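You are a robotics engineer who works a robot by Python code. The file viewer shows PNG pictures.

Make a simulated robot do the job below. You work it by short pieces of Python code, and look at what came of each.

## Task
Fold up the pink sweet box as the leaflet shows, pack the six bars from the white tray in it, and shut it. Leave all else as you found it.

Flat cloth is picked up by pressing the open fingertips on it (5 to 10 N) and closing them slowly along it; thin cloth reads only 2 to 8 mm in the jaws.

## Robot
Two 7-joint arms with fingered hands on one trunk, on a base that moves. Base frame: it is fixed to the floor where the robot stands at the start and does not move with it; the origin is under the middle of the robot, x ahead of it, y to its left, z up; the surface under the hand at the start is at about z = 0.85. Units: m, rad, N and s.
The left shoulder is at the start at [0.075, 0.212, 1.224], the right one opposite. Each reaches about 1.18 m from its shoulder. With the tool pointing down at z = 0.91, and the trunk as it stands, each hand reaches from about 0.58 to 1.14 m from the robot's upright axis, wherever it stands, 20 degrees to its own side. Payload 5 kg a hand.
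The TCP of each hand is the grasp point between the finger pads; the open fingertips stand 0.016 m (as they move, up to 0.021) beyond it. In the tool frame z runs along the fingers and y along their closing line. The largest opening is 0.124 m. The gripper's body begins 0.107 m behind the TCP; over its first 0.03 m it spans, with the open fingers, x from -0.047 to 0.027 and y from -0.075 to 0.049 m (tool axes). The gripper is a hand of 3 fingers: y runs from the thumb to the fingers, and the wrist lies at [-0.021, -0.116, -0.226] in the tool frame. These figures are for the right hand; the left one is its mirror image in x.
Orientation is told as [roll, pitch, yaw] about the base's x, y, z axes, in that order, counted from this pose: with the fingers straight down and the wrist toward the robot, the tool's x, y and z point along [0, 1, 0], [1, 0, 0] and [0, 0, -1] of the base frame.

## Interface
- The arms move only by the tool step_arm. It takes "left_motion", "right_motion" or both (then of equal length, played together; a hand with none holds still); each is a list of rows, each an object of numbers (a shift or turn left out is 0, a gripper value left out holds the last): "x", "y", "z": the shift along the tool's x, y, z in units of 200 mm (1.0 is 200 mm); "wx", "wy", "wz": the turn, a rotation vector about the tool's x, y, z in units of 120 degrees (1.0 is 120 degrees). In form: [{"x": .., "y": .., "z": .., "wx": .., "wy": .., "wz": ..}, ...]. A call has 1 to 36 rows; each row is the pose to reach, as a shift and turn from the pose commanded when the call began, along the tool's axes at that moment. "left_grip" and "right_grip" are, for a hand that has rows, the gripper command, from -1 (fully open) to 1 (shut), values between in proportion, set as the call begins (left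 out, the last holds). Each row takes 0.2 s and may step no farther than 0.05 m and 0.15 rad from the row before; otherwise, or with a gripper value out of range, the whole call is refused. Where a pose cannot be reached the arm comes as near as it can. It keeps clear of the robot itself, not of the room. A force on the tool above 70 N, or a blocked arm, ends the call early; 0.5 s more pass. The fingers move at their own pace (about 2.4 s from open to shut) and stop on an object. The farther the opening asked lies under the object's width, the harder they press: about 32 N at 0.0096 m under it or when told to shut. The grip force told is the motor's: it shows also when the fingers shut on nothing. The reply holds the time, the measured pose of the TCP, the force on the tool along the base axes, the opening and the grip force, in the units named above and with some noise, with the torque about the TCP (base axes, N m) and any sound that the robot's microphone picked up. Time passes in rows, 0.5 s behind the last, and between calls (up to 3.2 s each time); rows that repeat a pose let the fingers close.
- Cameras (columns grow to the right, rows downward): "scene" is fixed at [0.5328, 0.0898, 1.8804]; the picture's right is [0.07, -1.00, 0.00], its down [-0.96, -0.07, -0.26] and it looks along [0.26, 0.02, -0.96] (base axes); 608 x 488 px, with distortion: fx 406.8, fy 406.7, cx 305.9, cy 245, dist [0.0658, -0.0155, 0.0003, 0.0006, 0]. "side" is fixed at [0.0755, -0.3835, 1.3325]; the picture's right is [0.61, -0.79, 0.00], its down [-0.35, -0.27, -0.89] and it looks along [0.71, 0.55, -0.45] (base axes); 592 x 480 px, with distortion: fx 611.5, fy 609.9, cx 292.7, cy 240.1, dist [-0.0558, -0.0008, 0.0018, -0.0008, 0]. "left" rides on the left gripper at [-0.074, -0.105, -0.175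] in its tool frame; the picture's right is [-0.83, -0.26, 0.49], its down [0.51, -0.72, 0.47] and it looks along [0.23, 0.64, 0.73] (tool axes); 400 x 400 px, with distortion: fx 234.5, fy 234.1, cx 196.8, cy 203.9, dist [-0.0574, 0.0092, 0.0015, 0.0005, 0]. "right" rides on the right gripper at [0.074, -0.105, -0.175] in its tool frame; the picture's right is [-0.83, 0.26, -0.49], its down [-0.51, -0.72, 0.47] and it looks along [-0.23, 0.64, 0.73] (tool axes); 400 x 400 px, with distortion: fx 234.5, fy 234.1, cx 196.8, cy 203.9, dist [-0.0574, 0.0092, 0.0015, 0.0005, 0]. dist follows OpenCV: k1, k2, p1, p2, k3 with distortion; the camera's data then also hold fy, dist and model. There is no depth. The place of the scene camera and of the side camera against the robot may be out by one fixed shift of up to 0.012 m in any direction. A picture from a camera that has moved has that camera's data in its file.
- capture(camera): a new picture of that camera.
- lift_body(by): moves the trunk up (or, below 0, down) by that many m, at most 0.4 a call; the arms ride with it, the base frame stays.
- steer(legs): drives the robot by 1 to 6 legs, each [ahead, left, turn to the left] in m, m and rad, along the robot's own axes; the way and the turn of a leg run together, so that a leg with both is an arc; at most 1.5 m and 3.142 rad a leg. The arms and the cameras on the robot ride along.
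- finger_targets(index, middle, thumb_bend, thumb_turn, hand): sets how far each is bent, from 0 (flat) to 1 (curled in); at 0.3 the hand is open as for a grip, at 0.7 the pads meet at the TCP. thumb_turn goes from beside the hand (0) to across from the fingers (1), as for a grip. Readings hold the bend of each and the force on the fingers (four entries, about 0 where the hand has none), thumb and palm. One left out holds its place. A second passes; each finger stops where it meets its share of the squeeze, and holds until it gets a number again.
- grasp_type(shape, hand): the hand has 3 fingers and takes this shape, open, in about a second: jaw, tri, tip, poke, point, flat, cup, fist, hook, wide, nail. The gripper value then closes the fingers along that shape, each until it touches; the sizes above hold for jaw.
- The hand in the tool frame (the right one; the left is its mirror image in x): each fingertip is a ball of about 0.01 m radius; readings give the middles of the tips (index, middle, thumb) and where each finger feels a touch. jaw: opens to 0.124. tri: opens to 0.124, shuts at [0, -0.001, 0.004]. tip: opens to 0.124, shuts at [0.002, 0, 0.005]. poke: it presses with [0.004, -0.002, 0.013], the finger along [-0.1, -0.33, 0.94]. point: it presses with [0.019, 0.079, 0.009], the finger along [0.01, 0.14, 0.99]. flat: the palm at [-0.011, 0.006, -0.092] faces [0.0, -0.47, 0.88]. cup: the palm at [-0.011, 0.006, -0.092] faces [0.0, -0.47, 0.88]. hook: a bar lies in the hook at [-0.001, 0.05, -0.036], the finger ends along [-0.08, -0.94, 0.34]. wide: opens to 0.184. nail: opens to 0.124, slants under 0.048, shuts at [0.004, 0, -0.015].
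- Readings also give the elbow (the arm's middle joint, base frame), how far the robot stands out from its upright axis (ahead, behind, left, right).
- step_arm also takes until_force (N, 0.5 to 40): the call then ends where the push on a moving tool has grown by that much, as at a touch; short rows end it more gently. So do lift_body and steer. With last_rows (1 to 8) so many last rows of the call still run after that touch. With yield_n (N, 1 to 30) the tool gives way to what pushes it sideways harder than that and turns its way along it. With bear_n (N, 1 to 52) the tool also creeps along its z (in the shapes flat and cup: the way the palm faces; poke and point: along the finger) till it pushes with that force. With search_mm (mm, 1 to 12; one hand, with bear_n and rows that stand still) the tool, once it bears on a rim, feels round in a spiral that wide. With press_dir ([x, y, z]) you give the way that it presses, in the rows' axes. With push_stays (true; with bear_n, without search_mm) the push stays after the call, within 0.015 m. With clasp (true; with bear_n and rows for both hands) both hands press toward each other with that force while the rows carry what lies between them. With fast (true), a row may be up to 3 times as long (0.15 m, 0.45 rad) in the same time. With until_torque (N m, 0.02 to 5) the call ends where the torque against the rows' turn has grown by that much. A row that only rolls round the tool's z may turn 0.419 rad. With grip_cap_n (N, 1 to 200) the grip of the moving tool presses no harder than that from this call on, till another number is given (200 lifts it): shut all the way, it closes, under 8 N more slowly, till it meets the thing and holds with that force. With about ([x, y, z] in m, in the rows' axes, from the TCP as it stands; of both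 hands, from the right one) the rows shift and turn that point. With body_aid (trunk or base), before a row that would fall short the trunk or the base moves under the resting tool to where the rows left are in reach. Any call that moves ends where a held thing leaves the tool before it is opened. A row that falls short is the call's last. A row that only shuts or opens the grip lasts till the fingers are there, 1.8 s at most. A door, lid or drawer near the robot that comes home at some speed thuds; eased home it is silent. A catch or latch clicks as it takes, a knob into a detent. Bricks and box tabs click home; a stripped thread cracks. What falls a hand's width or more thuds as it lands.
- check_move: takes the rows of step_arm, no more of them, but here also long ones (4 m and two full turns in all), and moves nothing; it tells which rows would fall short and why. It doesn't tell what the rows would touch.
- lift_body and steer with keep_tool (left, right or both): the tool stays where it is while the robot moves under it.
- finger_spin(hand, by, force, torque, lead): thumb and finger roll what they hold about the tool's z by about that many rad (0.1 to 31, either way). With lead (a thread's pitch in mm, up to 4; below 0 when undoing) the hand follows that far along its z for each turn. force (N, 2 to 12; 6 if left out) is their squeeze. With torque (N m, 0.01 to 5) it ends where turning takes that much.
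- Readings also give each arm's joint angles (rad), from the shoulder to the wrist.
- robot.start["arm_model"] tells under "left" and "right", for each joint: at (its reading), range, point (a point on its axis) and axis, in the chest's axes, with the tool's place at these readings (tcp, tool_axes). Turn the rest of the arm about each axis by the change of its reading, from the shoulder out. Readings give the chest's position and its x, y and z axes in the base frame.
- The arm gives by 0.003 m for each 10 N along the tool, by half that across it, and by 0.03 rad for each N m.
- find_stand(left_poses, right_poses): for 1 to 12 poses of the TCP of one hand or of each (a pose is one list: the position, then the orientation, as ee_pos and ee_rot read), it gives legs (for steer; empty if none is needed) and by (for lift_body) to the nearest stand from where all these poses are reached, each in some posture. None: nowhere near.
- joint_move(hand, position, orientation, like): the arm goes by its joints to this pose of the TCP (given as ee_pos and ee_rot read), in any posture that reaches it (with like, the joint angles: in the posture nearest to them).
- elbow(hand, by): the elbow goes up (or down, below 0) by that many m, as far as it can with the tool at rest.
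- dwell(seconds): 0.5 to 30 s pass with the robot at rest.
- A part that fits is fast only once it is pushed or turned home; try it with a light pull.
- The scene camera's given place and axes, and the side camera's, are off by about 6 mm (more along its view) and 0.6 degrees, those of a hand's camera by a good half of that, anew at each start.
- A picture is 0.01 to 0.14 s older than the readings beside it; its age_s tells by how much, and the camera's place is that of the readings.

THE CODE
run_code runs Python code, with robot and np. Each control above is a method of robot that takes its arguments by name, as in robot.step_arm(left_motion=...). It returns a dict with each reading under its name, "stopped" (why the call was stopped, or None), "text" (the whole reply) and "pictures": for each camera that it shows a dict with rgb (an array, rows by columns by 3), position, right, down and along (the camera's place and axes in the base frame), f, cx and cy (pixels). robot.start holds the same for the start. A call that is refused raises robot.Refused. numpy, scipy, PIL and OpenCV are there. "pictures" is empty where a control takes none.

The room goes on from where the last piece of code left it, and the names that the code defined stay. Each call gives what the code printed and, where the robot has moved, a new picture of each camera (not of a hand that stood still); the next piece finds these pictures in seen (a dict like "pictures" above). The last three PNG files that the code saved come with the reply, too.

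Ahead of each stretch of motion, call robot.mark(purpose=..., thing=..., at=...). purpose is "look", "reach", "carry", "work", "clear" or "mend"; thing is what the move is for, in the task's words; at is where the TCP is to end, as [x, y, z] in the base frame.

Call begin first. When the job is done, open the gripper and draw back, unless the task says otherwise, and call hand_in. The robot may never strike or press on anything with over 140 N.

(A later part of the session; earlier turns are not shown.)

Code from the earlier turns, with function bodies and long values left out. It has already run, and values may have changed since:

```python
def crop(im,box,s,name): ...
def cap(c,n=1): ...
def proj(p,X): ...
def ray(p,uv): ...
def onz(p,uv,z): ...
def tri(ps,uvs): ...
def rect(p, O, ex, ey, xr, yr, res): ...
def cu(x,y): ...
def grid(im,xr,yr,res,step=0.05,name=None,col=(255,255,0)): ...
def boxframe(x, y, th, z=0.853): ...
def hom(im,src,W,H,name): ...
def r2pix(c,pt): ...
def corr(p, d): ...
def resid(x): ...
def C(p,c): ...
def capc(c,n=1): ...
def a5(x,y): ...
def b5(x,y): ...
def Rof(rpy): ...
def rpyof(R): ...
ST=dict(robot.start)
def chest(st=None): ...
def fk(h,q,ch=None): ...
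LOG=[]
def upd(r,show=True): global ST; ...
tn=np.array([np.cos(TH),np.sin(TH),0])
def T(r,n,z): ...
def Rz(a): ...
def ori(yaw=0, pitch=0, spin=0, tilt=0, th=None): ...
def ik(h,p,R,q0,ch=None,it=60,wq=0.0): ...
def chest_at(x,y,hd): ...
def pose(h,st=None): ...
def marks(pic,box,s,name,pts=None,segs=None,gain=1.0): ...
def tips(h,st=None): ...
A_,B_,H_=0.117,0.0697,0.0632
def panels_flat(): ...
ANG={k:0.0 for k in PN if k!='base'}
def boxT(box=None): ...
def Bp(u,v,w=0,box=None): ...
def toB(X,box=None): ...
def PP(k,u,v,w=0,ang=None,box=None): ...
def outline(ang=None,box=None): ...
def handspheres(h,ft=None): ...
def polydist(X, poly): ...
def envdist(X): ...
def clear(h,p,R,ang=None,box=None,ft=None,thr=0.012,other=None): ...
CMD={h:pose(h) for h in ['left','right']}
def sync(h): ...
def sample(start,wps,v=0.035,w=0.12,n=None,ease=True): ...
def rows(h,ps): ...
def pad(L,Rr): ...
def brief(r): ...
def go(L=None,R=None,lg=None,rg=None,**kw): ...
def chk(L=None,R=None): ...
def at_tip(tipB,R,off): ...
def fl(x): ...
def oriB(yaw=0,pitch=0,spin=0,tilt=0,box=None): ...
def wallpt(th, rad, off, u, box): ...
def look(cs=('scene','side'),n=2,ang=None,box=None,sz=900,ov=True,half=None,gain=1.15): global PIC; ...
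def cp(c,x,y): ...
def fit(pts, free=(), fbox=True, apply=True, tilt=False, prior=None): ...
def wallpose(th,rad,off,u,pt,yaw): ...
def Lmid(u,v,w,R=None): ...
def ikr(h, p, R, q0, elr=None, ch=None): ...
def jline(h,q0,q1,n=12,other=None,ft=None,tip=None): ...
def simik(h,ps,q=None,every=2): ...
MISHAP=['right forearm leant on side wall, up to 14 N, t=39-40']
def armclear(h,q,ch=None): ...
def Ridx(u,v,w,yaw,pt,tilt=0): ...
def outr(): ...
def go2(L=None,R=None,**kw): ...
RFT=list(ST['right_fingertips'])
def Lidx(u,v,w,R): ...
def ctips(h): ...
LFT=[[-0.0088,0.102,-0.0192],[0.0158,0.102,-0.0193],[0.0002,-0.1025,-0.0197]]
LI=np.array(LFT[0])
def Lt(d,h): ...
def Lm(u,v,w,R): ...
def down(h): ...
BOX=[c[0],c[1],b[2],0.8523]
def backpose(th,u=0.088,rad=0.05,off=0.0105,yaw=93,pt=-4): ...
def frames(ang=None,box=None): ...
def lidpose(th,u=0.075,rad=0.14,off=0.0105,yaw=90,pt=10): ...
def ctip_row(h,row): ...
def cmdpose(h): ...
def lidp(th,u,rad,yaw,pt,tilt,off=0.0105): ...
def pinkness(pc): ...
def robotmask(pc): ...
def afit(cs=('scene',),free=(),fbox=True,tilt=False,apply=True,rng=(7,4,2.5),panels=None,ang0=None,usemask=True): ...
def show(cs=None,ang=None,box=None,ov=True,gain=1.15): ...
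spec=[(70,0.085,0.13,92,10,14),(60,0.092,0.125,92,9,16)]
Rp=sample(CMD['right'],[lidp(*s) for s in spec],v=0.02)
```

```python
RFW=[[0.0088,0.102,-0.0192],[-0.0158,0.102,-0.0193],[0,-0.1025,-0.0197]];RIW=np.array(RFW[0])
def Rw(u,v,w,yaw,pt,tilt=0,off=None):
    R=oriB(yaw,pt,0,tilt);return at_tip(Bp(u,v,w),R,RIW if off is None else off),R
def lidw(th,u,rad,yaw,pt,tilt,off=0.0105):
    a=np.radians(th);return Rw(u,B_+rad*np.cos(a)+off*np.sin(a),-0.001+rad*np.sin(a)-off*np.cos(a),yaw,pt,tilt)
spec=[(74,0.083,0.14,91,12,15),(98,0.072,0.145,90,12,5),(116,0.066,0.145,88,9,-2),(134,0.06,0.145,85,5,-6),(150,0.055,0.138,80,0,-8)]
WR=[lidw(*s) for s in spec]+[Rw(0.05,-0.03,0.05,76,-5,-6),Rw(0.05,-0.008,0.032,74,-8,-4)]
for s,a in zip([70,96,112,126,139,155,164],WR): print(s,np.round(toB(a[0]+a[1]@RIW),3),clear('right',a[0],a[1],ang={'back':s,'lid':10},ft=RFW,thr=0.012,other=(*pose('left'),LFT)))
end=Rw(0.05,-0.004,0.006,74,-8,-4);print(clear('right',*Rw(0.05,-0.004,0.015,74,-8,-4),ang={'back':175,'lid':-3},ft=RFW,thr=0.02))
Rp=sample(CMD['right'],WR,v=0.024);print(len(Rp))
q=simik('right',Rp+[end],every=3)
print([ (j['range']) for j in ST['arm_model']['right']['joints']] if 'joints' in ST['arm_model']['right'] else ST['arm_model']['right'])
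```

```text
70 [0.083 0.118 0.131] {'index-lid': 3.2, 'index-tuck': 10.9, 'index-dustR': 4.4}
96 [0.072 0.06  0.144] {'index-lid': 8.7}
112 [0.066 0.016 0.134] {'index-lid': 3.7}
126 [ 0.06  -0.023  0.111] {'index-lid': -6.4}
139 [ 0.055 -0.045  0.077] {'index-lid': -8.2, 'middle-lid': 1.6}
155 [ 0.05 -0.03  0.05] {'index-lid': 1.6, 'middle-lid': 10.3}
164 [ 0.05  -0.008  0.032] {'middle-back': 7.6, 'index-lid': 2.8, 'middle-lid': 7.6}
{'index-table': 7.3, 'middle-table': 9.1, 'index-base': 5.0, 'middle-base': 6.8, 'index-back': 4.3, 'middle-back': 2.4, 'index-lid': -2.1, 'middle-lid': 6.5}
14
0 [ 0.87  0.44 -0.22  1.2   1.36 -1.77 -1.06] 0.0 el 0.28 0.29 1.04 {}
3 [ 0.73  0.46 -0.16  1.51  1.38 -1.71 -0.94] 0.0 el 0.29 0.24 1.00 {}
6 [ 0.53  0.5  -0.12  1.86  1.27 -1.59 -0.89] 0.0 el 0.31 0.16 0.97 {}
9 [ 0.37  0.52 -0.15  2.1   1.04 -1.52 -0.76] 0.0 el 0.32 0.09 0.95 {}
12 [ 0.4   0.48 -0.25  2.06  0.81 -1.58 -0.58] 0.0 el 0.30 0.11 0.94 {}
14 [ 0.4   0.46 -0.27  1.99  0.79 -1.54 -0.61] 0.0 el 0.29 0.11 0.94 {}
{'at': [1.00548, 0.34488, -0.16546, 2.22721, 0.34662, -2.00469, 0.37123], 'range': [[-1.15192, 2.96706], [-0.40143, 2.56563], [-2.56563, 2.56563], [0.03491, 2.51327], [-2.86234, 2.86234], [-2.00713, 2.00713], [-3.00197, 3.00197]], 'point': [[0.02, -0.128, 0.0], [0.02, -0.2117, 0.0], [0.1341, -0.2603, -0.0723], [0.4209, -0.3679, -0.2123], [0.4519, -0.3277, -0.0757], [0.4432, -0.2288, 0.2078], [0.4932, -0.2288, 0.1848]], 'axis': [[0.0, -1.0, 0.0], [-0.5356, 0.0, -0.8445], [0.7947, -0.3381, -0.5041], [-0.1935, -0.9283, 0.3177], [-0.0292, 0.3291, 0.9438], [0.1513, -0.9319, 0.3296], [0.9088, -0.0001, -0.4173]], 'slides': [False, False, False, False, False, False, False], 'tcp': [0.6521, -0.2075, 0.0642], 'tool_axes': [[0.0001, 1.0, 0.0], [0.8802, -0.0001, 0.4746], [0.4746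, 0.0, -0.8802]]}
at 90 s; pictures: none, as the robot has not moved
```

```python
robot.mark(purpose='work',thing='crease the back wall of the pink box flat',at=fl(end[0]))
r=upd(robot.grasp_type(shape='wide',hand='right'),False)
r=go2(None,Rp)
if not r['stopped'] and np.linalg.norm(ST['right_force'])<20:
    r=go(None,sample(CMD['right'],[end],v=0.007,ease=False),until_force=12)
ANG.update(back=170,lid=3)
look(['scene','side','right'])
```

```text
t 94.1 stopped: None
  * left_touch: [[-0.0101, 0.1028, -0.0132], [0.0105, 0.1065, -0.0088], -]
  * right_touch: [[0.0126, 0.1056, -0.0116], [-0.0126, 0.1105, -0.0116], -]
  * right joints allow a turn about the tool's z of: [2.967, -3.316]
  left tipsB [[-197, -2, 8], [-221, 3, 11], [-250, -198, -22]] F [4.6, -0.8, 29.7] ff [14.6, 14.2, 0.0, 0.0, 0.1, 0.1] op 0.1838 err [ 2.5 -1.3  1.2] elbow rnz -0.62 0.02 0.97
  right tipsB [[49, -11, 46], [53, 11, 49], [249, -58, 61]] F [-8.8, 0.2, 21.7] ff [2.3, 19.5, 0.1, 0.0, 0.0, 0.1] op 0.1836 err [-0.3  0.3  6.7] elbow rnz 0.30 0.10 0.94
scene crop (214, 252, 466, 456) scale 3.6
side crop (112, 233, 499, 480) scale 2.3
right crop (0, 0, 400, 400) scale 2.2
at 98 s; pictures: scene, right, side, a.png, b.png, c.png
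```

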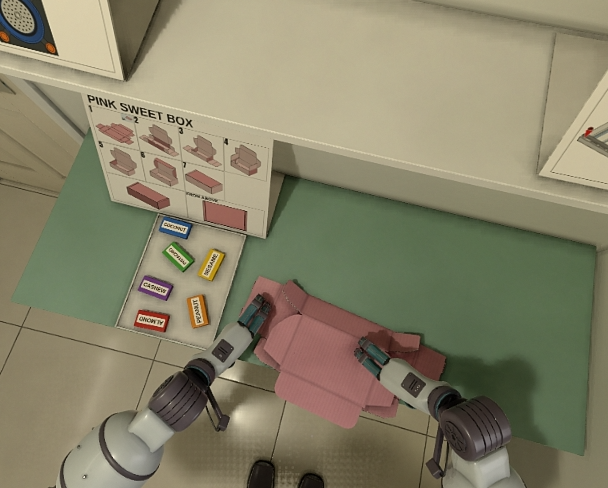

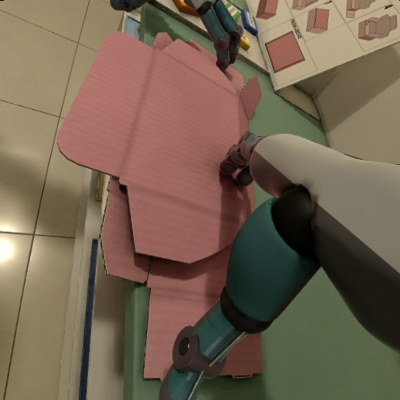

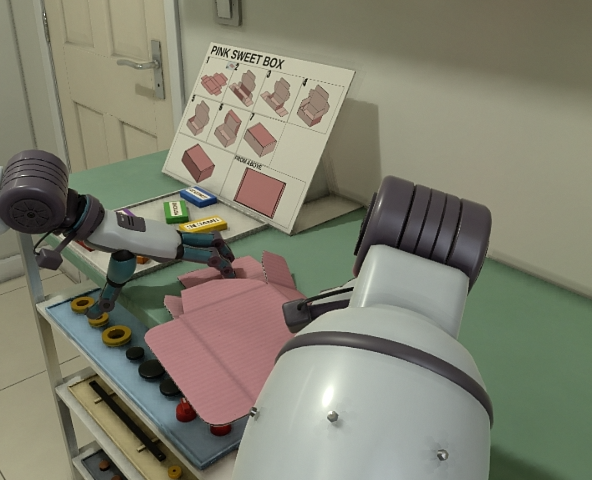

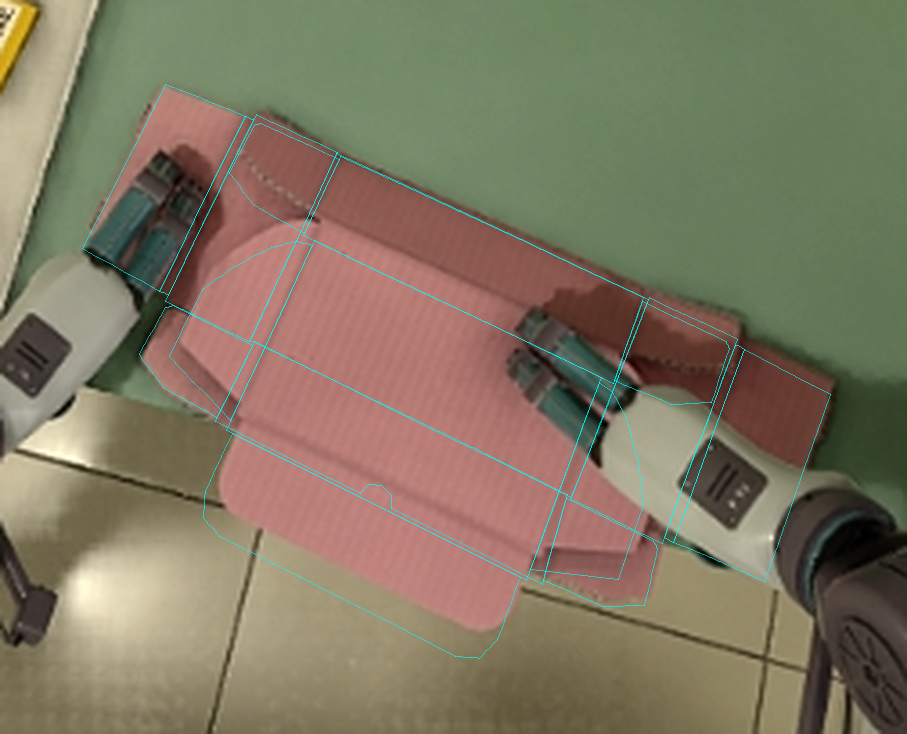

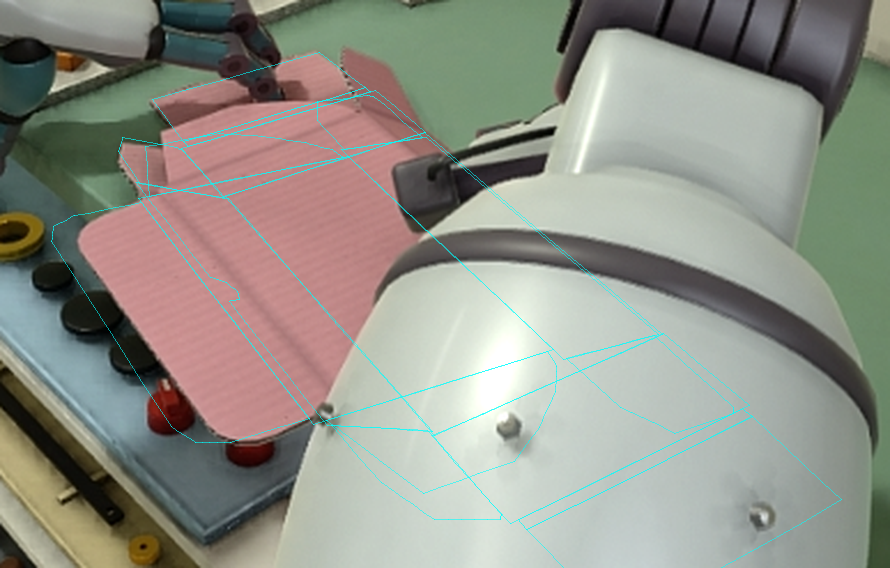

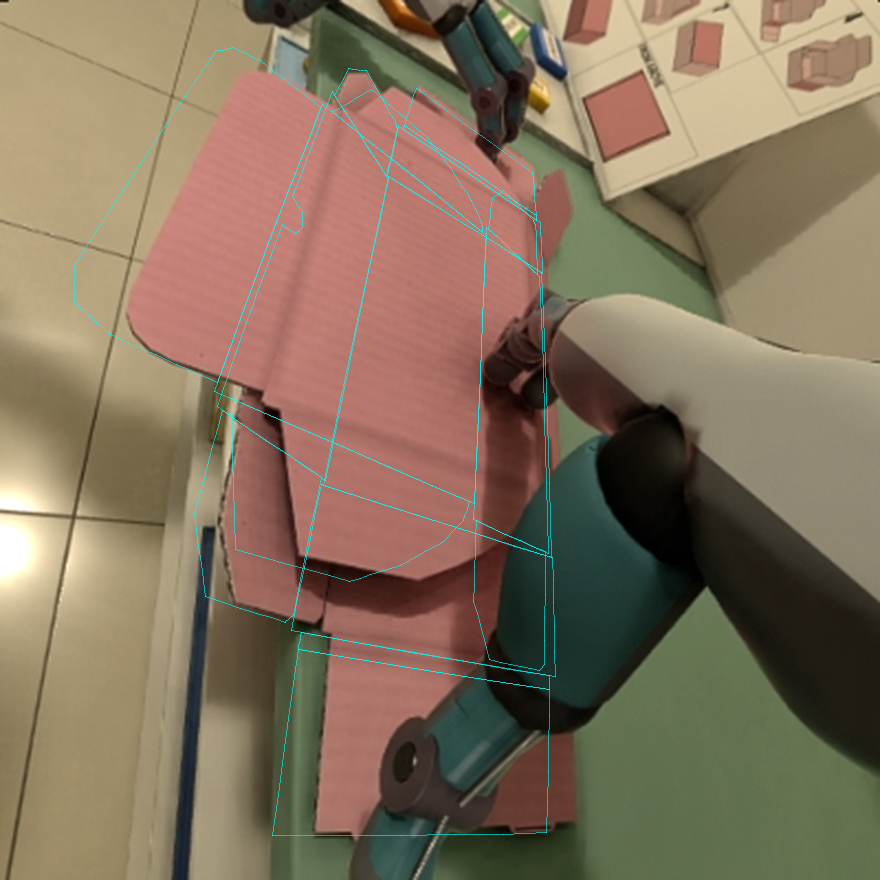

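```python
afit(('scene',),free=('back','lid','front'),ang0={'back':140,'lid':42},rng=(8,5,2.5));show(['scene','side','right'])
```

```text
box r -0.0929 n 0.5795 yaw -10.0 [0.8523] {'back': 143.0, 'lid': 40.1, 'front': 20.4} n 179 med res 0.20 {'sc.front': 3, 'sc.back': 32}
at 98 s; pictures: a.png, b.png, c.png
```

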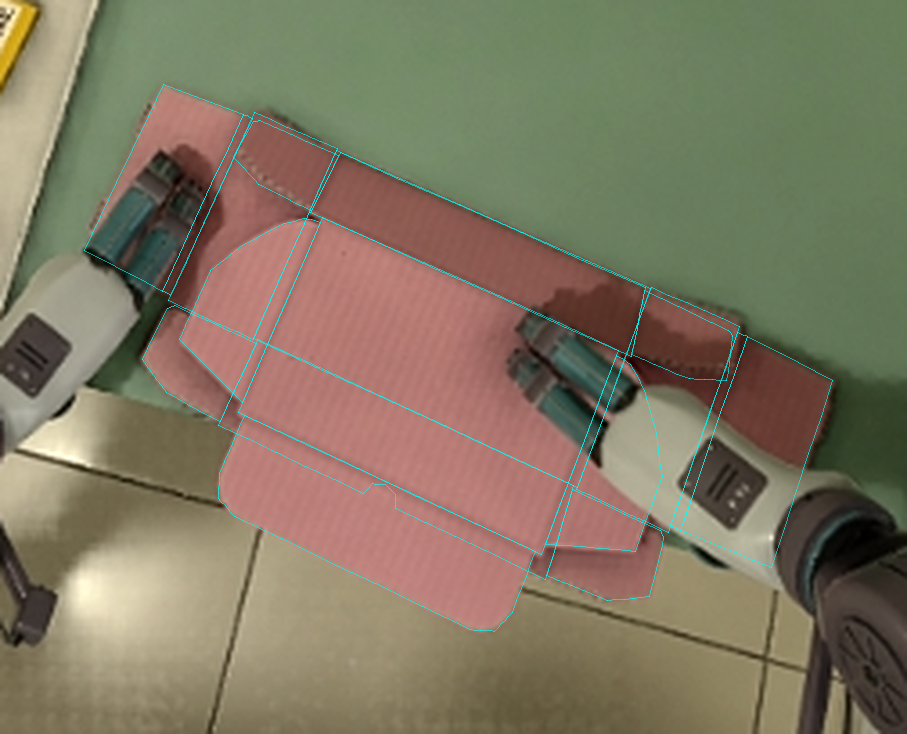

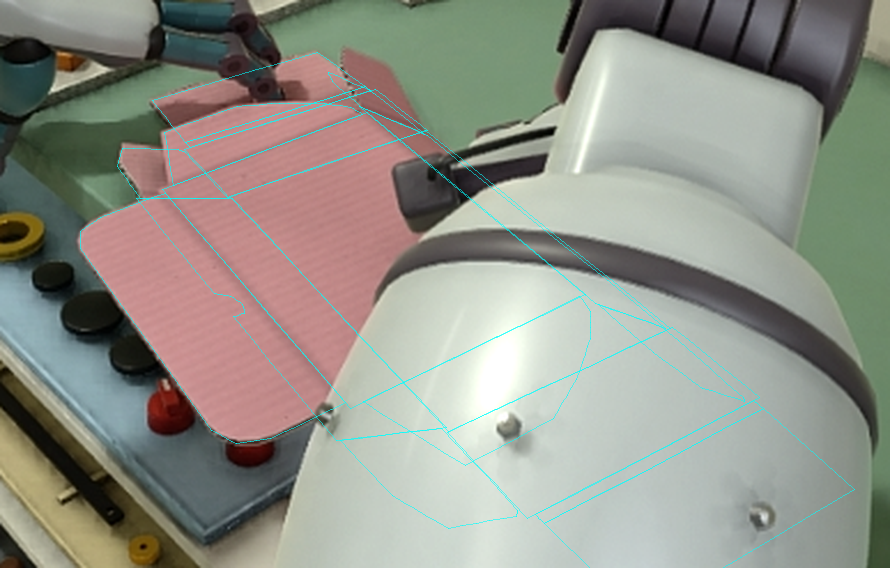

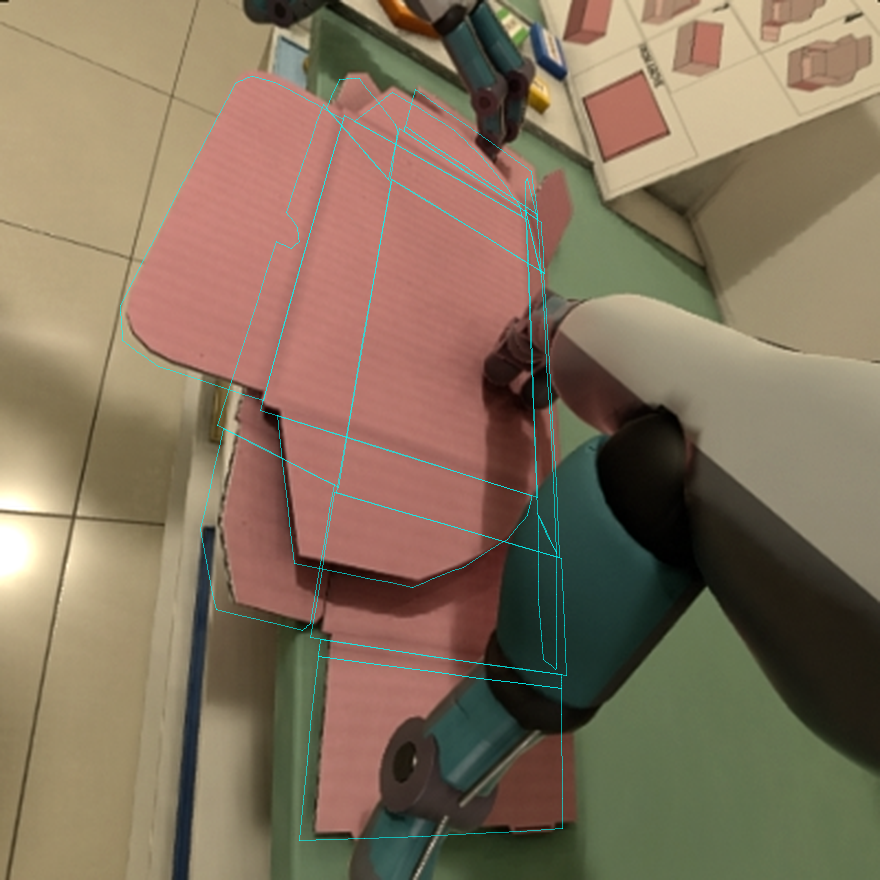

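```python
MISHAP.append('back wall met its stop at ~140 deg with a 22 N push; lid crease got bent to 40 deg early')
def lidpt(th,la,s,u,yaw,pt,tilt,off=0.0105):
    a=np.radians(th);b=np.radians(th+la)
    return Rw(u,B_+0.0628*np.cos(a)+s*np.cos(b)+off*np.sin(b),-0.001+0.0628*np.sin(a)+s*np.sin(b)-off*np.cos(b),yaw,pt,tilt)
spec=[(136,37,0.03,0.052,76,-6,-3),(122,35,0.03,0.056,80,-3,0),(108,31,0.03,0.062,84,0,3),(94,27,0.032,0.068,88,3,7),(80,22,0.034,0.074,92,5,10),(64,15,0.036,0.08,94,6,12)]
WR=[lidpt(*s) for s in spec]
for s,a in zip(spec,WR): print(s[:2],np.round(toB(a[0]+a[1]@RIW),3),clear('right',a[0],a[1],ang={'back':s[0],'lid':s[1]},ft=RFW,thr=0.01))
Rp=sample(CMD['right'],WR,v=0.017);print(len(Rp))
q=simik('right',Rp,every=4)
robot.mark(purpose='work',thing='ease the back wall of the pink box back to upright',at=fl(Rp[-1][0]))
r=go2(None,Rp)
ANG.update(back=68,lid=17,front=26)
look(['scene','side']);afit(('scene','side'),free=('back','lid','earBR','earBL','dustR','front'),rng=(10,5,2.5),usemask=False);show()
```

```text
(136, 37) [ 0.052 -0.004  0.057] {'middle-back': 5.2, 'index-lid': -0.5, 'middle-lid': 3.8}
(122, 35) [0.056 0.013 0.074] {'index-lid': -0.5, 'middle-lid': 9.1}
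(108, 31) [0.062 0.035 0.086] {'index-lid': -0.5}
(94, 27) [0.068 0.058 0.094] {'index-lid': -0.5}
(80, 22) [0.074 0.084 0.096] {'index-lid': -0.5}
(64, 15) [0.08  0.114 0.089] {'index-lid': -1.8, 'index-dustR': -1.8, 'palm-dustR': 2.5}
12
0 [ 0.43  0.47 -0.26  2.02  0.83 -1.6  -0.59] 0.0 el 0.30 0.12 0.95 {}
4 [ 0.58  0.47 -0.2   1.8   1.1  -1.65 -0.79] 0.0 el 0.30 0.18 0.97 {}
8 [ 0.77  0.43 -0.22  1.44  1.28 -1.75 -1.  ] 0.0 el 0.28 0.25 1.01 {}
11 [ 0.86  0.41 -0.25  1.26  1.29 -1.77 -1.1 ] 0.0001 el 0.27 0.29 1.03 {}
t 101.7 stopped: None
  * left_touch: [[-0.0115, 0.1045, -0.0123], [0.0101, 0.1067, -0.0079], -]
  * right joints allow a turn about the tool's z of: [2.443, -1.92]
  left tipsB [[-196, -4, 8], [-220, 4, 12], [-254, -197, -21]] F [-0.8, 2.1, 30.2] ff [16.6, 12.9, 0.0, 0.0, 0.0, 0.1] op 0.1838 err [ 2.7 -2.1  1.9] elbow rnz -0.62 0.02 0.97
  right tipsB [[83, 118, 88], [79, 141, 82], [285, 135, 65]] F [0.1, 0.1, -0.4] ff [0.1, 0.0, 0.0, 0.0, 0.1, 0.0] op 0.1836 err [ 1.8 -2.3 -0.8] elbow rnz 0.27 0.29 1.03
scene crop (214, 238, 466, 439) scale 3.6
side crop (141, 104, 505, 480) scale 2.4
box r -0.0924 n 0.5795 yaw -9.6 [0.8523] {'back': 87.7, 'lid': -11.1, 'earBR': -8.3, 'earBL': -9.7, 'dustR': 16.7, 'front': 28.2} n 207 med res 0.55 {'sc.front': 30, 'sc.dustR': 1, 'sc.earBR': 2, 'sc.earBL': 4, 'si.front': 4, 'si.dustR': 5, 'si.earBR': 16, 'si.earBL': 13}
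at 102 s; pictures: scene, right, side, a.png, b.png
```

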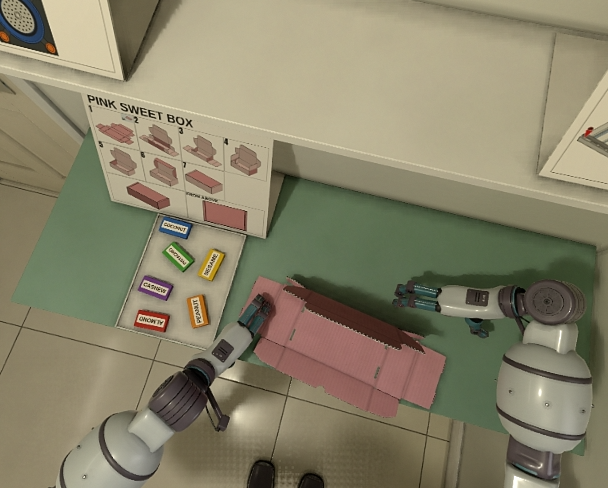

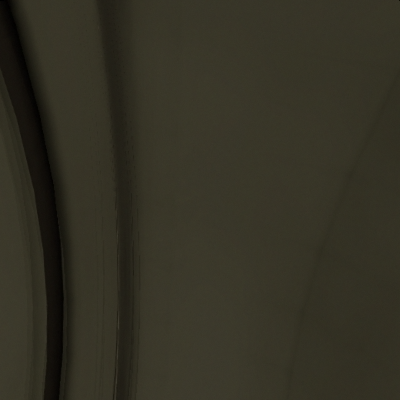

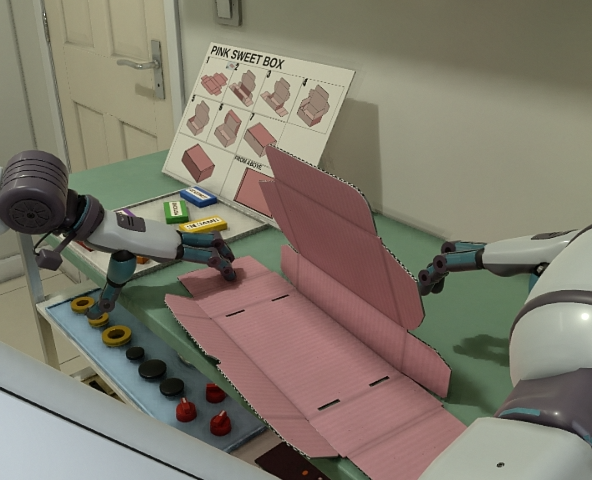

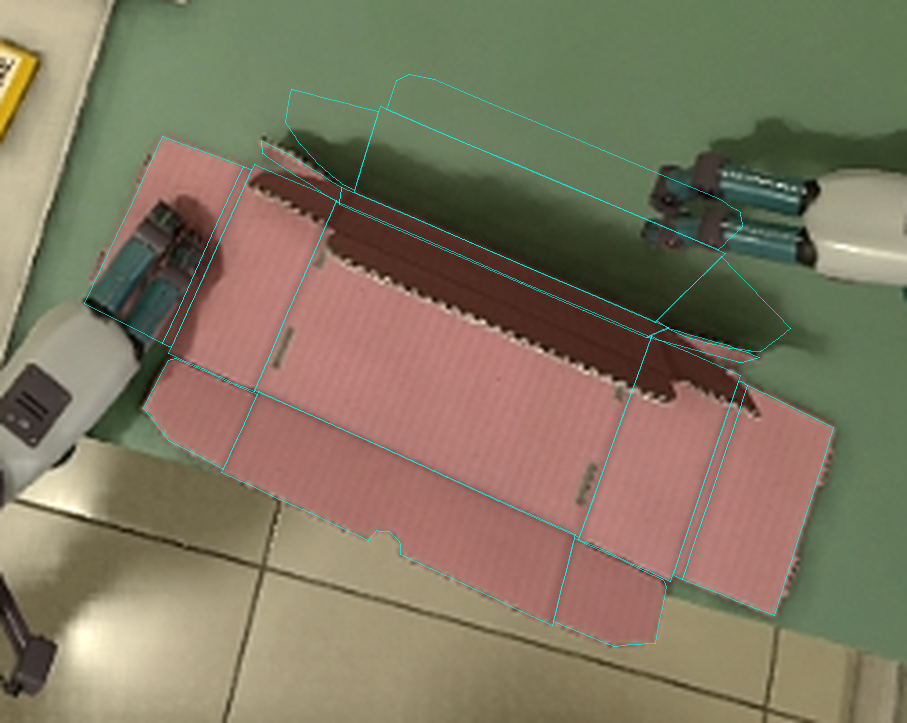

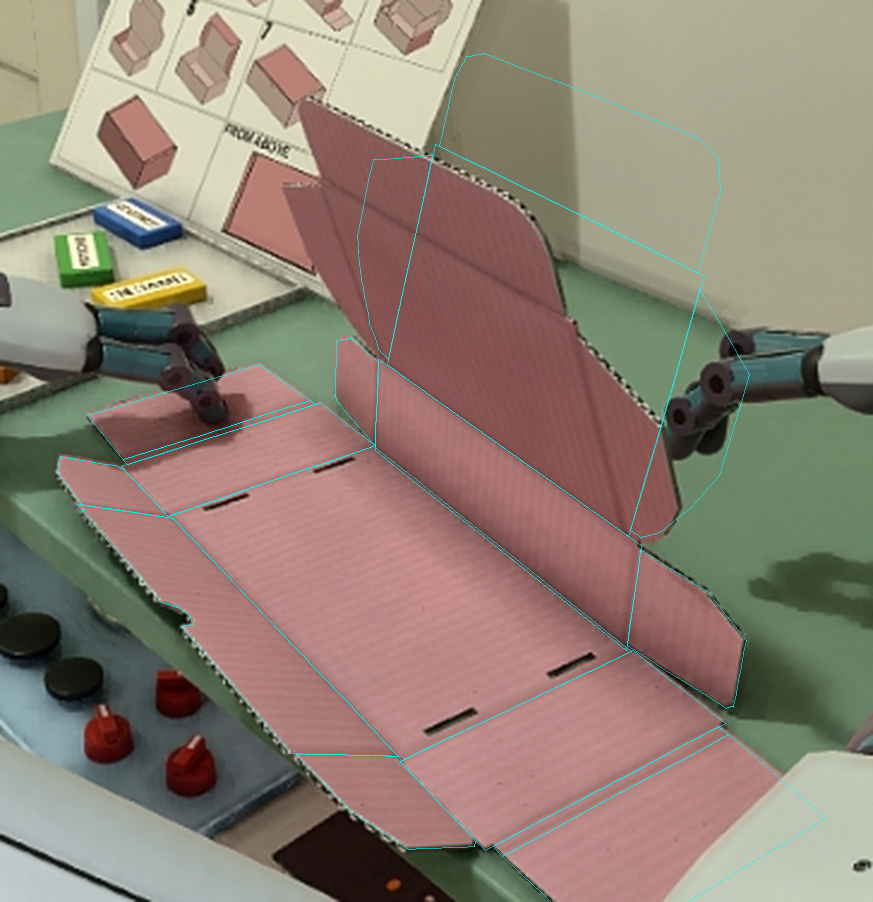

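```python
ANG.update(back=88,lid=20,dustR=8,earBR=-8,earBL=-9)
afit(('scene','side'),free=('back','lid','earBR','earBL','dustR','dustL','tuck','front'),rng=(8,4,2.5),usemask=False);show()
for s in LOG:
    print(s['clock'],s.get('right_force'),s.get('left_force'),np.round(s['right_ee_pos'],3).tolist(),s['stopped'])
```

```text
box r -0.0927 n 0.5796 yaw -9.7 [0.8523] {'back': 86.1, 'lid': 23.8, 'earBR': -7.4, 'earBL': -9.2, 'dustR': 6.8, 'dustL': 2.7, 'tuck': 1.3, 'front': 28.3} n 335 med res 0.29 {'sc.front': 30, 'sc.back': 32, 'sc.lid': 31, 'sc.dustR': 1, 'sc.earBR': 10, 'sc.dustL': 2, 'sc.earBL': 9, 'si.front': 2, 'si.lid': 3, 'si.tuck': 39, 'si.dustR': 21, 'si.earBR': 15, 'si.dustL': 8, 'si.earBL': 9}
2.6 [-0.3, 0.6, 0.4] [0.3, 0.1, 0.1] [0.662, -0.207, 0.98] None
4.5 [-0.7, -0.1, -0.2] [-0.4, 0.4, 0.0] [0.613, -0.186, 0.981] None
7.8 [0.9, -0.4, -0.7] [-0.7, 0.8, 0.0] [0.347, -0.045, 0.779] None
10.0 [0.2, -0.8, -0.5] [-0.8, -0.1, 1.0] [0.347, -0.045, 0.779] stopped in row 8 (left hand): the force on the tool changed by as much as was asked; the commanded pose now lies on the row's line, as far along as the tool got
12.5 [0.2, 1.3, -0.1] [0.9, 0.9, 4.2] [0.347, -0.045, 0.779] None
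13.4 [0.4, 0.0, 1.0] [-1.1, -0.5, 0.0] [0.347, -0.045, 0.78] None
15.1 [0.8, 0.1, -0.1] [0.1, -0.1, -0.6] [0.347, -0.045, 0.779] None
16.2 [0.2, -0.3, 1.2] [0.7, 0.5, 2.9] [0.347, -0.045, 0.78] None
17.5 [0.2, 0.9, 0.2] [0.9, 0.6, 2.5] [0.346, -0.046, 0.779] None
18.2 [0.1, 0.8, 0.4] [-0.1, 0.9, 1.0] [0.347, -0.045, 0.78] stopped in row 2 (left hand): the held thing left the tool; the commanded pose is now the measured one
21.1 [0.1, -0.1, -0.1] [3.2, 1.3, 8.6] [0.346, -0.045, 0.78] None
23.0 [0.2, 0.0, 0.6] [-0.8, -0.1, 0.3] [0.357, -0.045, 0.779] stopped in row 3 (left hand): the held thing left the tool; the commanded pose is now the measured one
24.3 [0.6, 0.3, -0.3] [0.6, 0.3, 2.9] [0.389, -0.038, 0.768] None
25.4 [0.5, -0.1, -0.2] [-0.9, -0.6, 6.9] [0.388, -0.04, 0.769] None
29.4 [-6.3, 0.2, -2.6] [5.3, 0.0, 6.8] [0.455, -0.042, 0.857] None
30.8 [-2.9, 1.1, -2.6] [3.1, -1.1, 9.6] [0.456, -0.042, 0.857] None
32.7 [-4.6, 0.6, -1.0] [3.2, -1.5, 17.4] [0.483, -0.028, 0.868] None
34.9 [-0.1, -0.2, -0.7] [2.9, -0.7, 17.9] [0.446, -0.024, 0.86] None
36.1 [-0.7, 0.7, 0.1] [3.2, -0.2, 17.5] [0.382, -0.046, 0.858] None
39.4 [-0.7, 0.9, 0.2] [2.2, -1.8, 17.3] [0.452, -0.28, 0.945] None
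40.3 [-0.4, -0.9, 0.1] [1.7, -1.7, 17.5] [0.452, -0.28, 0.945] None
41.8 [-0.9, -0.1, -0.2] [2.5, -0.4, 17.7] [0.453, -0.283, 0.946] None
43.0 [0.4, -0.9, 0.2] [1.9, -0.8, 18.0] [0.453, -0.283, 0.946] None
44.4 [0.3, -0.2, -0.7] [2.2, -0.3, 18.1] [0.453, -0.283, 0.946] None
45.4 [0.6, 0.2, 0.8] [-0.4, -0.8, 0.3] [0.468, -0.266, 0.947] stopped in row 3 (left hand): the held thing left the tool; the commanded pose is now the measured one
48.8 [-0.1, 0.8, -0.5] [-0.1, -0.8, -1.0] [0.734, -0.359, 0.856] None
51.1 [-0.3, -0.4, 0.1] [-0.1, -1.5, 1.8] [0.734, -0.36, 0.857] None
55.5 [0.2, 0.0, -0.6] [-0.4, 0.1, 0.5] [0.638, -0.342, 0.856] None
58.7 [0.4, 0.8, 0.1] [-0.3, 0.8, 4.0] [0.622, -0.356, 0.855] None
60.5 [0.7, 0.1, -0.2] [-1.5, -0.1, 3.4] [0.644, -0.254, 0.85] None
63.3 [1.0, -0.2, -1.9] [0.0, -0.6, 12.5] [0.643, -0.254, 0.849] None
66.0 [0.6, -2.4, -3.2] [-4.3, 4.0, 17.0] [0.644, -0.254, 0.849] None
67.2 [0.7, -3.8, -3.2] [0.4, 0.9, 19.0] [0.644, -0.254, 0.848] None
68.8 [-0.2, -2.1, -5.8] [3.1, 0.2, 24.4] [0.643, -0.254, 0.848] None
70.7 [1.7, -2.4, -3.3] [5.5, -0.7, 31.5] [0.644, -0.254, 0.849] None
73.4 [8.6, -11.3, 7.1] [0.3, 5.0, 36.5] [0.577, -0.215, 0.871] None
76.7 [0.7, -0.2, 0.1] [-0.9, 3.7, 34.5] [0.617, -0.34, 0.895] None
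80.1 [-0.2, -0.9, -0.1] [0.6, -0.2, 0.3] [0.718, -0.251, 0.89] None
81.8 [0.1, 0.0, 0.4] [-3.6, 3.6, 23.1] [0.715, -0.252, 0.889] None
85.2 [2.1, -1.9, 3.3] [-0.3, 2.2, 29.3] [0.478, -0.16, 0.893] None
88.7 [-0.4, -0.6, 0.3] [0.1, 1.6, 28.5] [0.628, -0.218, 0.93] None
89.9 [-0.2, -1.1, -0.1] [-0.7, 1.9, 28.2] [0.654, -0.243, 0.908] None
90.8 [0.2, 0.5, 0.6] [0.5, 1.6, 29.4] [0.654, -0.243, 0.907] None
94.1 [-8.8, 0.2, 21.7] [4.6, -0.8, 29.7] [0.503, -0.132, 0.887] None
101.7 [0.1, 0.1, -0.4] [-0.8, 2.1, 30.2] [0.647, -0.213, 0.909] None
at 102 s; pictures: a.png, b.png
```

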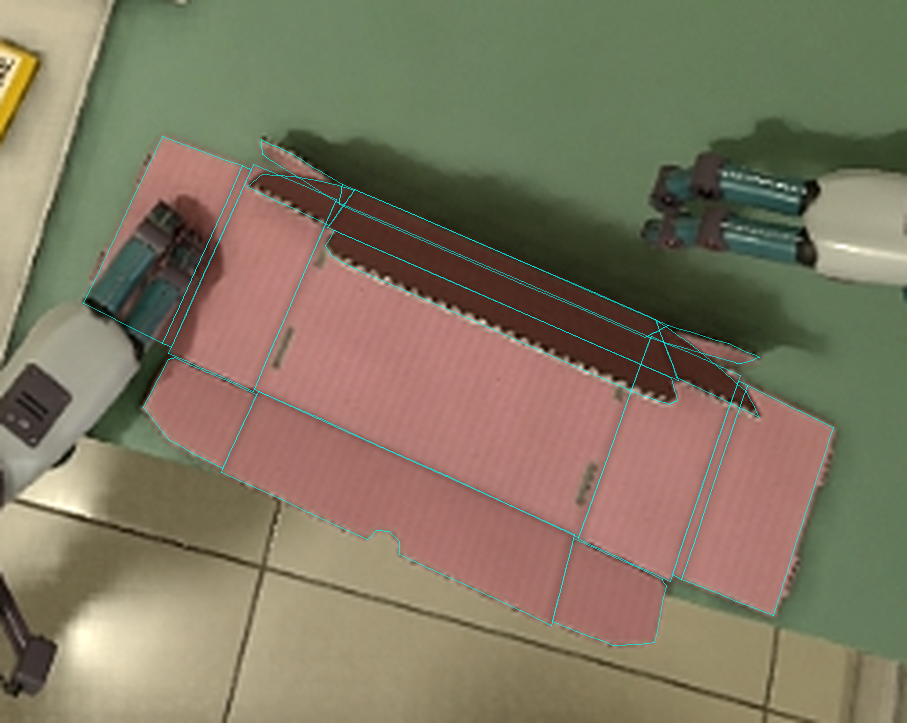

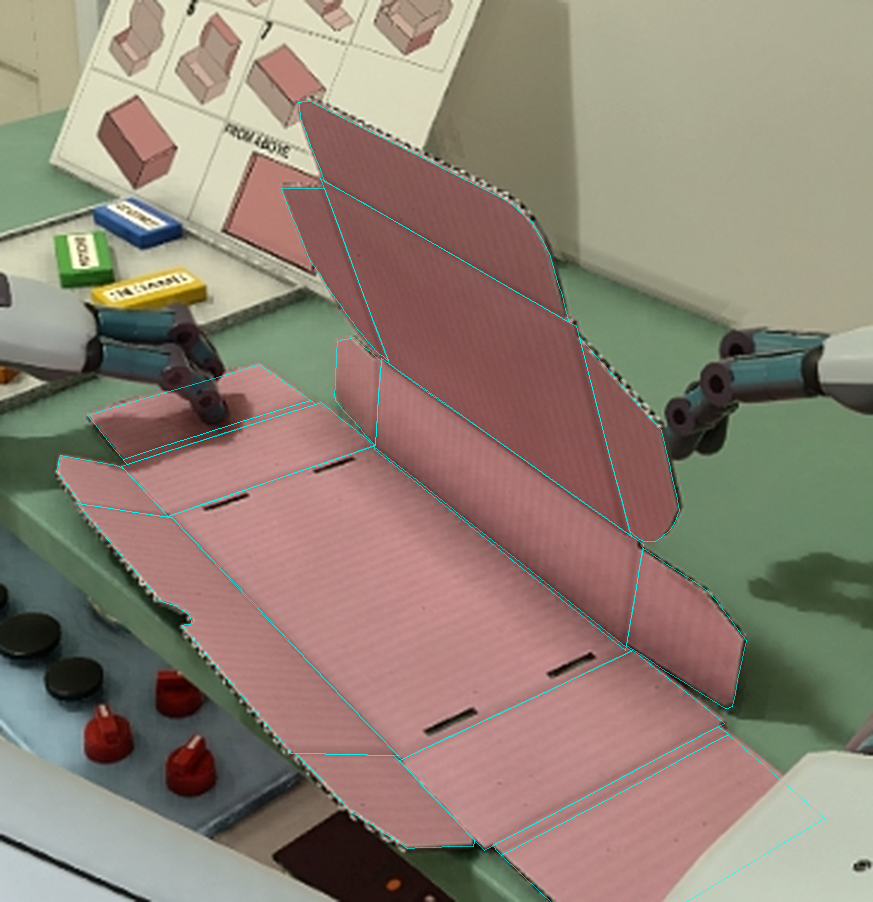

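```python
def boxmove(du,dv,dyaw,box=None):
    b=list(BOX if box is None else box);p=Bp(du,dv,0,b);return [p[0],p[1],b[2]+np.radians(dyaw),b[3]]
def Lw(u,v,w,yaw,pt,tilt=0,box=None,off=None):
    R=oriB(yaw,pt,0,tilt,box);return at_tip(Bp(u,v,w,box),R,LI if off is None else off),R
B2=boxmove(0,-0.018,-2.3)
print('corner n',Bp(0.248,-0.0633,0,B2)@tn)
for yw,pt,tl,v0 in [(-88,-10,16,0.005),(-85,-10,12,0.003),(-80,-12,10,0.008),(-90,-14,14,0.003)]:
    a=Lw(-0.015,v0,0.009,yw,pt,tl,B2)
    print(yw,pt,tl,np.round(toB(a[0]+np.array(LFT)@a[1].T,B2),3).tolist())
    print('  now',clear('left',*a,box=B2,ft=LFT,thr=0.02))
    for th,la in((105,0),(112,-10),(118,-19)): print('  ',th,{k:v for k,v in clear('left',*a,ang={'back':th,'lid':la},box=B2,ft=LFT,thr=0.012).items() if 'base' not in k and 'table' not in k})
    for th in(100,120,138): print('  front',th,{k:v for k,v in clear('left',*a,ang={'front':th,'lid':0},box=B2,ft=LFT,thr=0.02).items() if 'front' in k or 'earF' in k})
```

```text
corner n 0.4485191009392591
-88 -10 16 [[-0.015, 0.005, 0.009], [-0.016, 0.029, 0.016], [-0.216, -0.003, 0.046]]
  now {'index-table': 1.3, 'middle-table': 8.2, 'index-base': -1.0, 'middle-base': 5.9, 'palm-dustL': 17.0}
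   105 {'palm-dustL': 5.6, 'flange-dustL': 11.3}
   112 {'palm-dustL': 4.0, 'flange-dustL': 10.5}
   118 {'middle-back': 10.7, 'middle-lid': 10.7, 'palm-lid': 10.8, 'palm-dustL': 3.7, 'flange-dustL': 11.2}
  front 100 {}
  front 120 {'index-front': 13.8}
  front 138 {'index-front': 4.2}
-85 -10 12 [[-0.015, 0.003, 0.009], [-0.017, 0.027, 0.014], [-0.216, -0.013, 0.046]]
  now {'index-table': 1.3, 'middle-table': 6.5, 'index-base': -1.0, 'middle-base': 4.2, 'palm-dustL': 15.3, 'flange-dustL': 19.4}
   105 {'palm-dustL': 3.9, 'flange-dustL': 9.2}
   112 {'palm-lid': 10.8, 'palm-dustL': 2.3, 'flange-dustL': 8.5}
   118 {'middle-back': 9.9, 'middle-lid': 9.7, 'palm-lid': 9.1, 'palm-dustL': 2.0, 'flange-dustL': 9.3}
  front 100 {}
  front 120 {'index-front': 15.2}
  front 138 {'index-front': 4.8}
-80 -12 10 [[-0.015, 0.008, 0.009], [-0.019, 0.032, 0.013], [-0.212, -0.025, 0.053]]
  now {'index-table': 1.3, 'middle-table': 5.7, 'index-base': -1.0, 'middle-base': 3.4, 'palm-dustL': 16.2}
   105 {'palm-lid': 10.9, 'palm-dustL': 5.0, 'flange-dustL': 11.5}
   112 {'middle-back': 9.4, 'middle-lid': 8.8, 'palm-lid': 8.1, 'palm-dustL': 3.5, 'flange-dustL': 10.9}
   118 {'middle-back': 3.1, 'middle-lid': 2.9, 'palm-lid': 6.7, 'palm-dustL': 3.5, 'flange-dustL': 11.8}
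  front 100 {}
  front 120 {}
  front 138 {'index-front': 11.2}
-90 -14 14 [[-0.015, 0.003, 0.009], [-0.015, 0.027, 0.015], [-0.213, -0.0, 0.06]]
  now {'index-table': 1.3, 'middle-table': 7.3, 'index-base': -1.0, 'middle-base': 5.0, 'palm-lid': 18.6, 'palm-dustL': 10.2, 'flange-dustL': 17.9}
   105 {'palm-lid': 7.8, 'palm-dustL': -1.0, 'flange-dustL': 8.8}
   112 {'palm-lid': 5.2, 'palm-dustL': -2.2, 'flange-dustL': 8.4}
   118 {'middle-back': 11.5, 'middle-lid': 11.4, 'palm-lid': 3.8, 'palm-dustL': -1.9, 'flange-dustL': 9.5}
  front 100 {}
  front 120 {'index-front': 14.2}
  front 138 {'index-front': 3.6}
at 102 s; pictures: none, as the robot has not moved
```

```python
p,R,S,_=cmdpose('left');CMD['left']=(p,R)
print('cmd vs meas',np.round((p-pose('left')[0])*1000,1))
pm,Rm=pose('left')
hovL=Lw(-0.015,0.004,0.026,-88,-14,14,B2)
WL=[(pm+[0,0,0.03],Rm),Lw(-0.16,-0.02,0.07,-35,-6,12),Lw(-0.08,-0.02,0.06,-70,-12,16),hovL]
Lp=sample(CMD['left'],WL,v=0.035,w=0.125);print(len(Lp))
WR=[Rw(0.06,0.105,0.062,96,2,14),Rw(0.05,0.088,0.046,98,0,16,),Rw(0.05,0.0635,0.046,96,0,16)+(0.008,)]
Rp=sample(CMD['right'],WR,v=0.012,n=len(Lp))
for i,(a,b) in enumerate(zip(Lp,Rp)):
    print(i,np.round(toB(a[0]+a[1]@LI),3),clear('left',*a,ft=LFT,thr=0.012,box=B2 if i>10 else None),np.round(toB(b[0]+b[1]@RIW),3),clear('right',*b,ft=RFW,thr=0.008))
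simik('left',Lp,every=4);simik('right',Rp,every=7);chk(Lp,Rp)
```

```text
cmd vs meas [ -2.4   3.6 -18.9]
14
0 [-0.197 -0.001  0.002] {'index-table': -5.5, 'middle-table': -1.2, 'index-sideL': 6.1, 'index-spineL': -0.2, 'index-innerL': -7.8, 'middle-innerL': -3.5} [0.078 0.113 0.085] {}
1 [-0.195 -0.001  0.04 ] {} [0.072 0.111 0.078] {}
2 [-0.184 -0.004  0.056] {} [0.067 0.109 0.071] {}
3 [-0.174 -0.011  0.068] {} [0.062 0.106 0.065] {}
4 [-0.164 -0.017  0.072] {} [0.057 0.103 0.058] {}
5 [-0.153 -0.024  0.069] {} [0.053 0.096 0.051] {}
6 [-0.138 -0.026  0.067] {} [0.05  0.09  0.047] {'index-back': 5.6, 'index-lid': 7.8}
7 [-0.121 -0.024  0.065] {} [0.049 0.085 0.046] {'index-back': 1.3, 'index-lid': 4.0}
8 [-0.103 -0.022  0.063] {} [0.048 0.081 0.046] {'index-back': -2.6, 'index-lid': 0.5}
9 [-0.085 -0.02   0.061] {} [0.048 0.077 0.046] {'index-back': -6.8, 'index-lid': -3.1}
10 [-0.066 -0.019  0.056] {} [0.048 0.073 0.046] {'index-back': -11.0, 'index-lid': -7.2}
11 [-0.042 -0.017  0.044] {} [0.049 0.068 0.046] {'index-back': -8.9, 'index-lid': -11.3}
12 [-0.024 -0.015  0.032] {} [0.049 0.065 0.046] {'index-back': -6.6, 'middle-back': 5.1, 'index-lid': -9.4}
13 [-0.015 -0.013  0.026] {} [0.05  0.063 0.046] {'index-back': -5.1, 'middle-back': 3.5, 'index-lid': -11.0, 'middle-lid': 7.4}
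0 [ 0.22  0.66 -0.38  2.12  0.31 -1.11  0.2 ] 0.0 el -0.62 0.03 0.97 {}
4 [ 0.45  0.78 -0.47  2.19  0.66 -1.33 -0.02] 0.0 el -0.66 0.11 1.03 {}
8 [ 0.65  0.76 -0.62  2.08  0.87 -1.35 -0.46] 0.0 el -0.65 0.17 1.04 {}
12 [ 0.83  0.61 -0.79  1.86  1.03 -1.39 -0.9 ] 0.0 el -0.59 0.25 1.04 {}
13 [ 0.85  0.59 -0.81  1.83  1.04 -1.39 -0.94] 0.0 el -0.58 0.26 1.04 {}
0 [ 0.86  0.41 -0.24  1.26  1.28 -1.78 -1.09] 0.0001 el 0.27 0.29 1.03 {}
7 [ 0.88  0.37 -0.34  1.23  1.22 -1.83 -1.09] 0.0 el 0.25 0.30 1.02 {}
13 [ 0.81  0.39 -0.32  1.33  1.23 -1.82 -1.03] 0.0 el 0.26 0.28 1.01 {}
every row is in reach
left fingertips at the last pose, as now bent (base frame): [[0.579, 0.018, 0.879], [0.602, 0.01, 0.883], [0.641, 0.206, 0.93]]
right fingertips at the last pose, as now bent (base frame): [[0.633, -0.073, 0.897], [0.656, -0.077, 0.889], [0.596, -0.274, 0.895]]
at 102 s; pictures: scene, side
```

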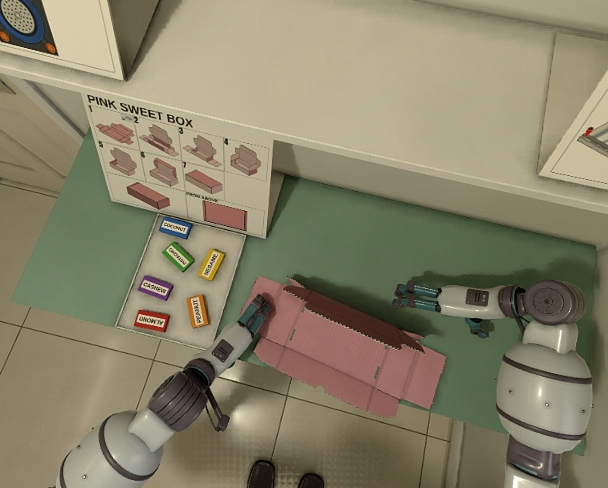

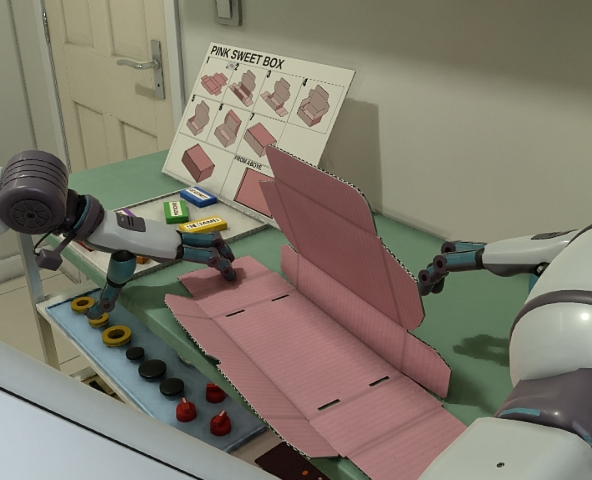

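```python
robot.mark(purpose='reach',thing='base of the pink box, to hold it down',at=fl(hovL[0]))
r=go2(Lp,Rp)
BOX[:3]=B2[:3]
look(['scene','side']);afit(('scene','side'),free=('back','lid'),rng=(8,4,2.5));show()
print(np.round(toB(tips('left'))*1000),np.round(toB(tips('right'))*1000),'corner n',Bp(0.248,-0.0633,0)@tn)
```

```text
t 105.7 stopped: None
  * left joints allow a turn about the tool's z of: [3.142, -3.665]
  * right joints allow a turn about the tool's z of: [2.269, -2.094]
  left tipsB [[-16, -14, 27], [-14, 11, 31], [-213, -16, 78]] F [-0.2, 0.8, -0.6] ff [0.0, 0.0, 0.0, 0.0, 0.0, 0.0] op 0.1833 err [-0.5 -0.1  0.7] elbow rnz -0.58 0.26 1.04
  right tipsB [[53, 66, 44], [50, 89, 36], [256, 96, 42]] F [0.4, -0.1, -0.4] ff [0.2, 0.0, 0.0, 0.0, 0.0, 0.0] op 0.1827 err [ 1.8 -3.3 -1.4] elbow rnz 0.28 0.28 1.02
scene crop (212, 256, 464, 448) scale 3.6
side crop (132, 125, 489, 480) scale 2.5
box r -0.0939 n 0.5667 yaw -10.6 [0.8523] {'back': 85.4, 'lid': 13.2} n 143 med res 0.20 {'sc.back': 25, 'sc.lid': 25}
[[ -17.   -1.   27.]
 [ -16.   23.   31.]
 [-214.   -7.   78.]] [[ 51.  79.  44.]
 [ 47. 103.  36.]
 [253. 113.  42.]] corner n 0.4586817650277846
at 106 s; pictures: scene, right, left, side, a.png, b.png
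```

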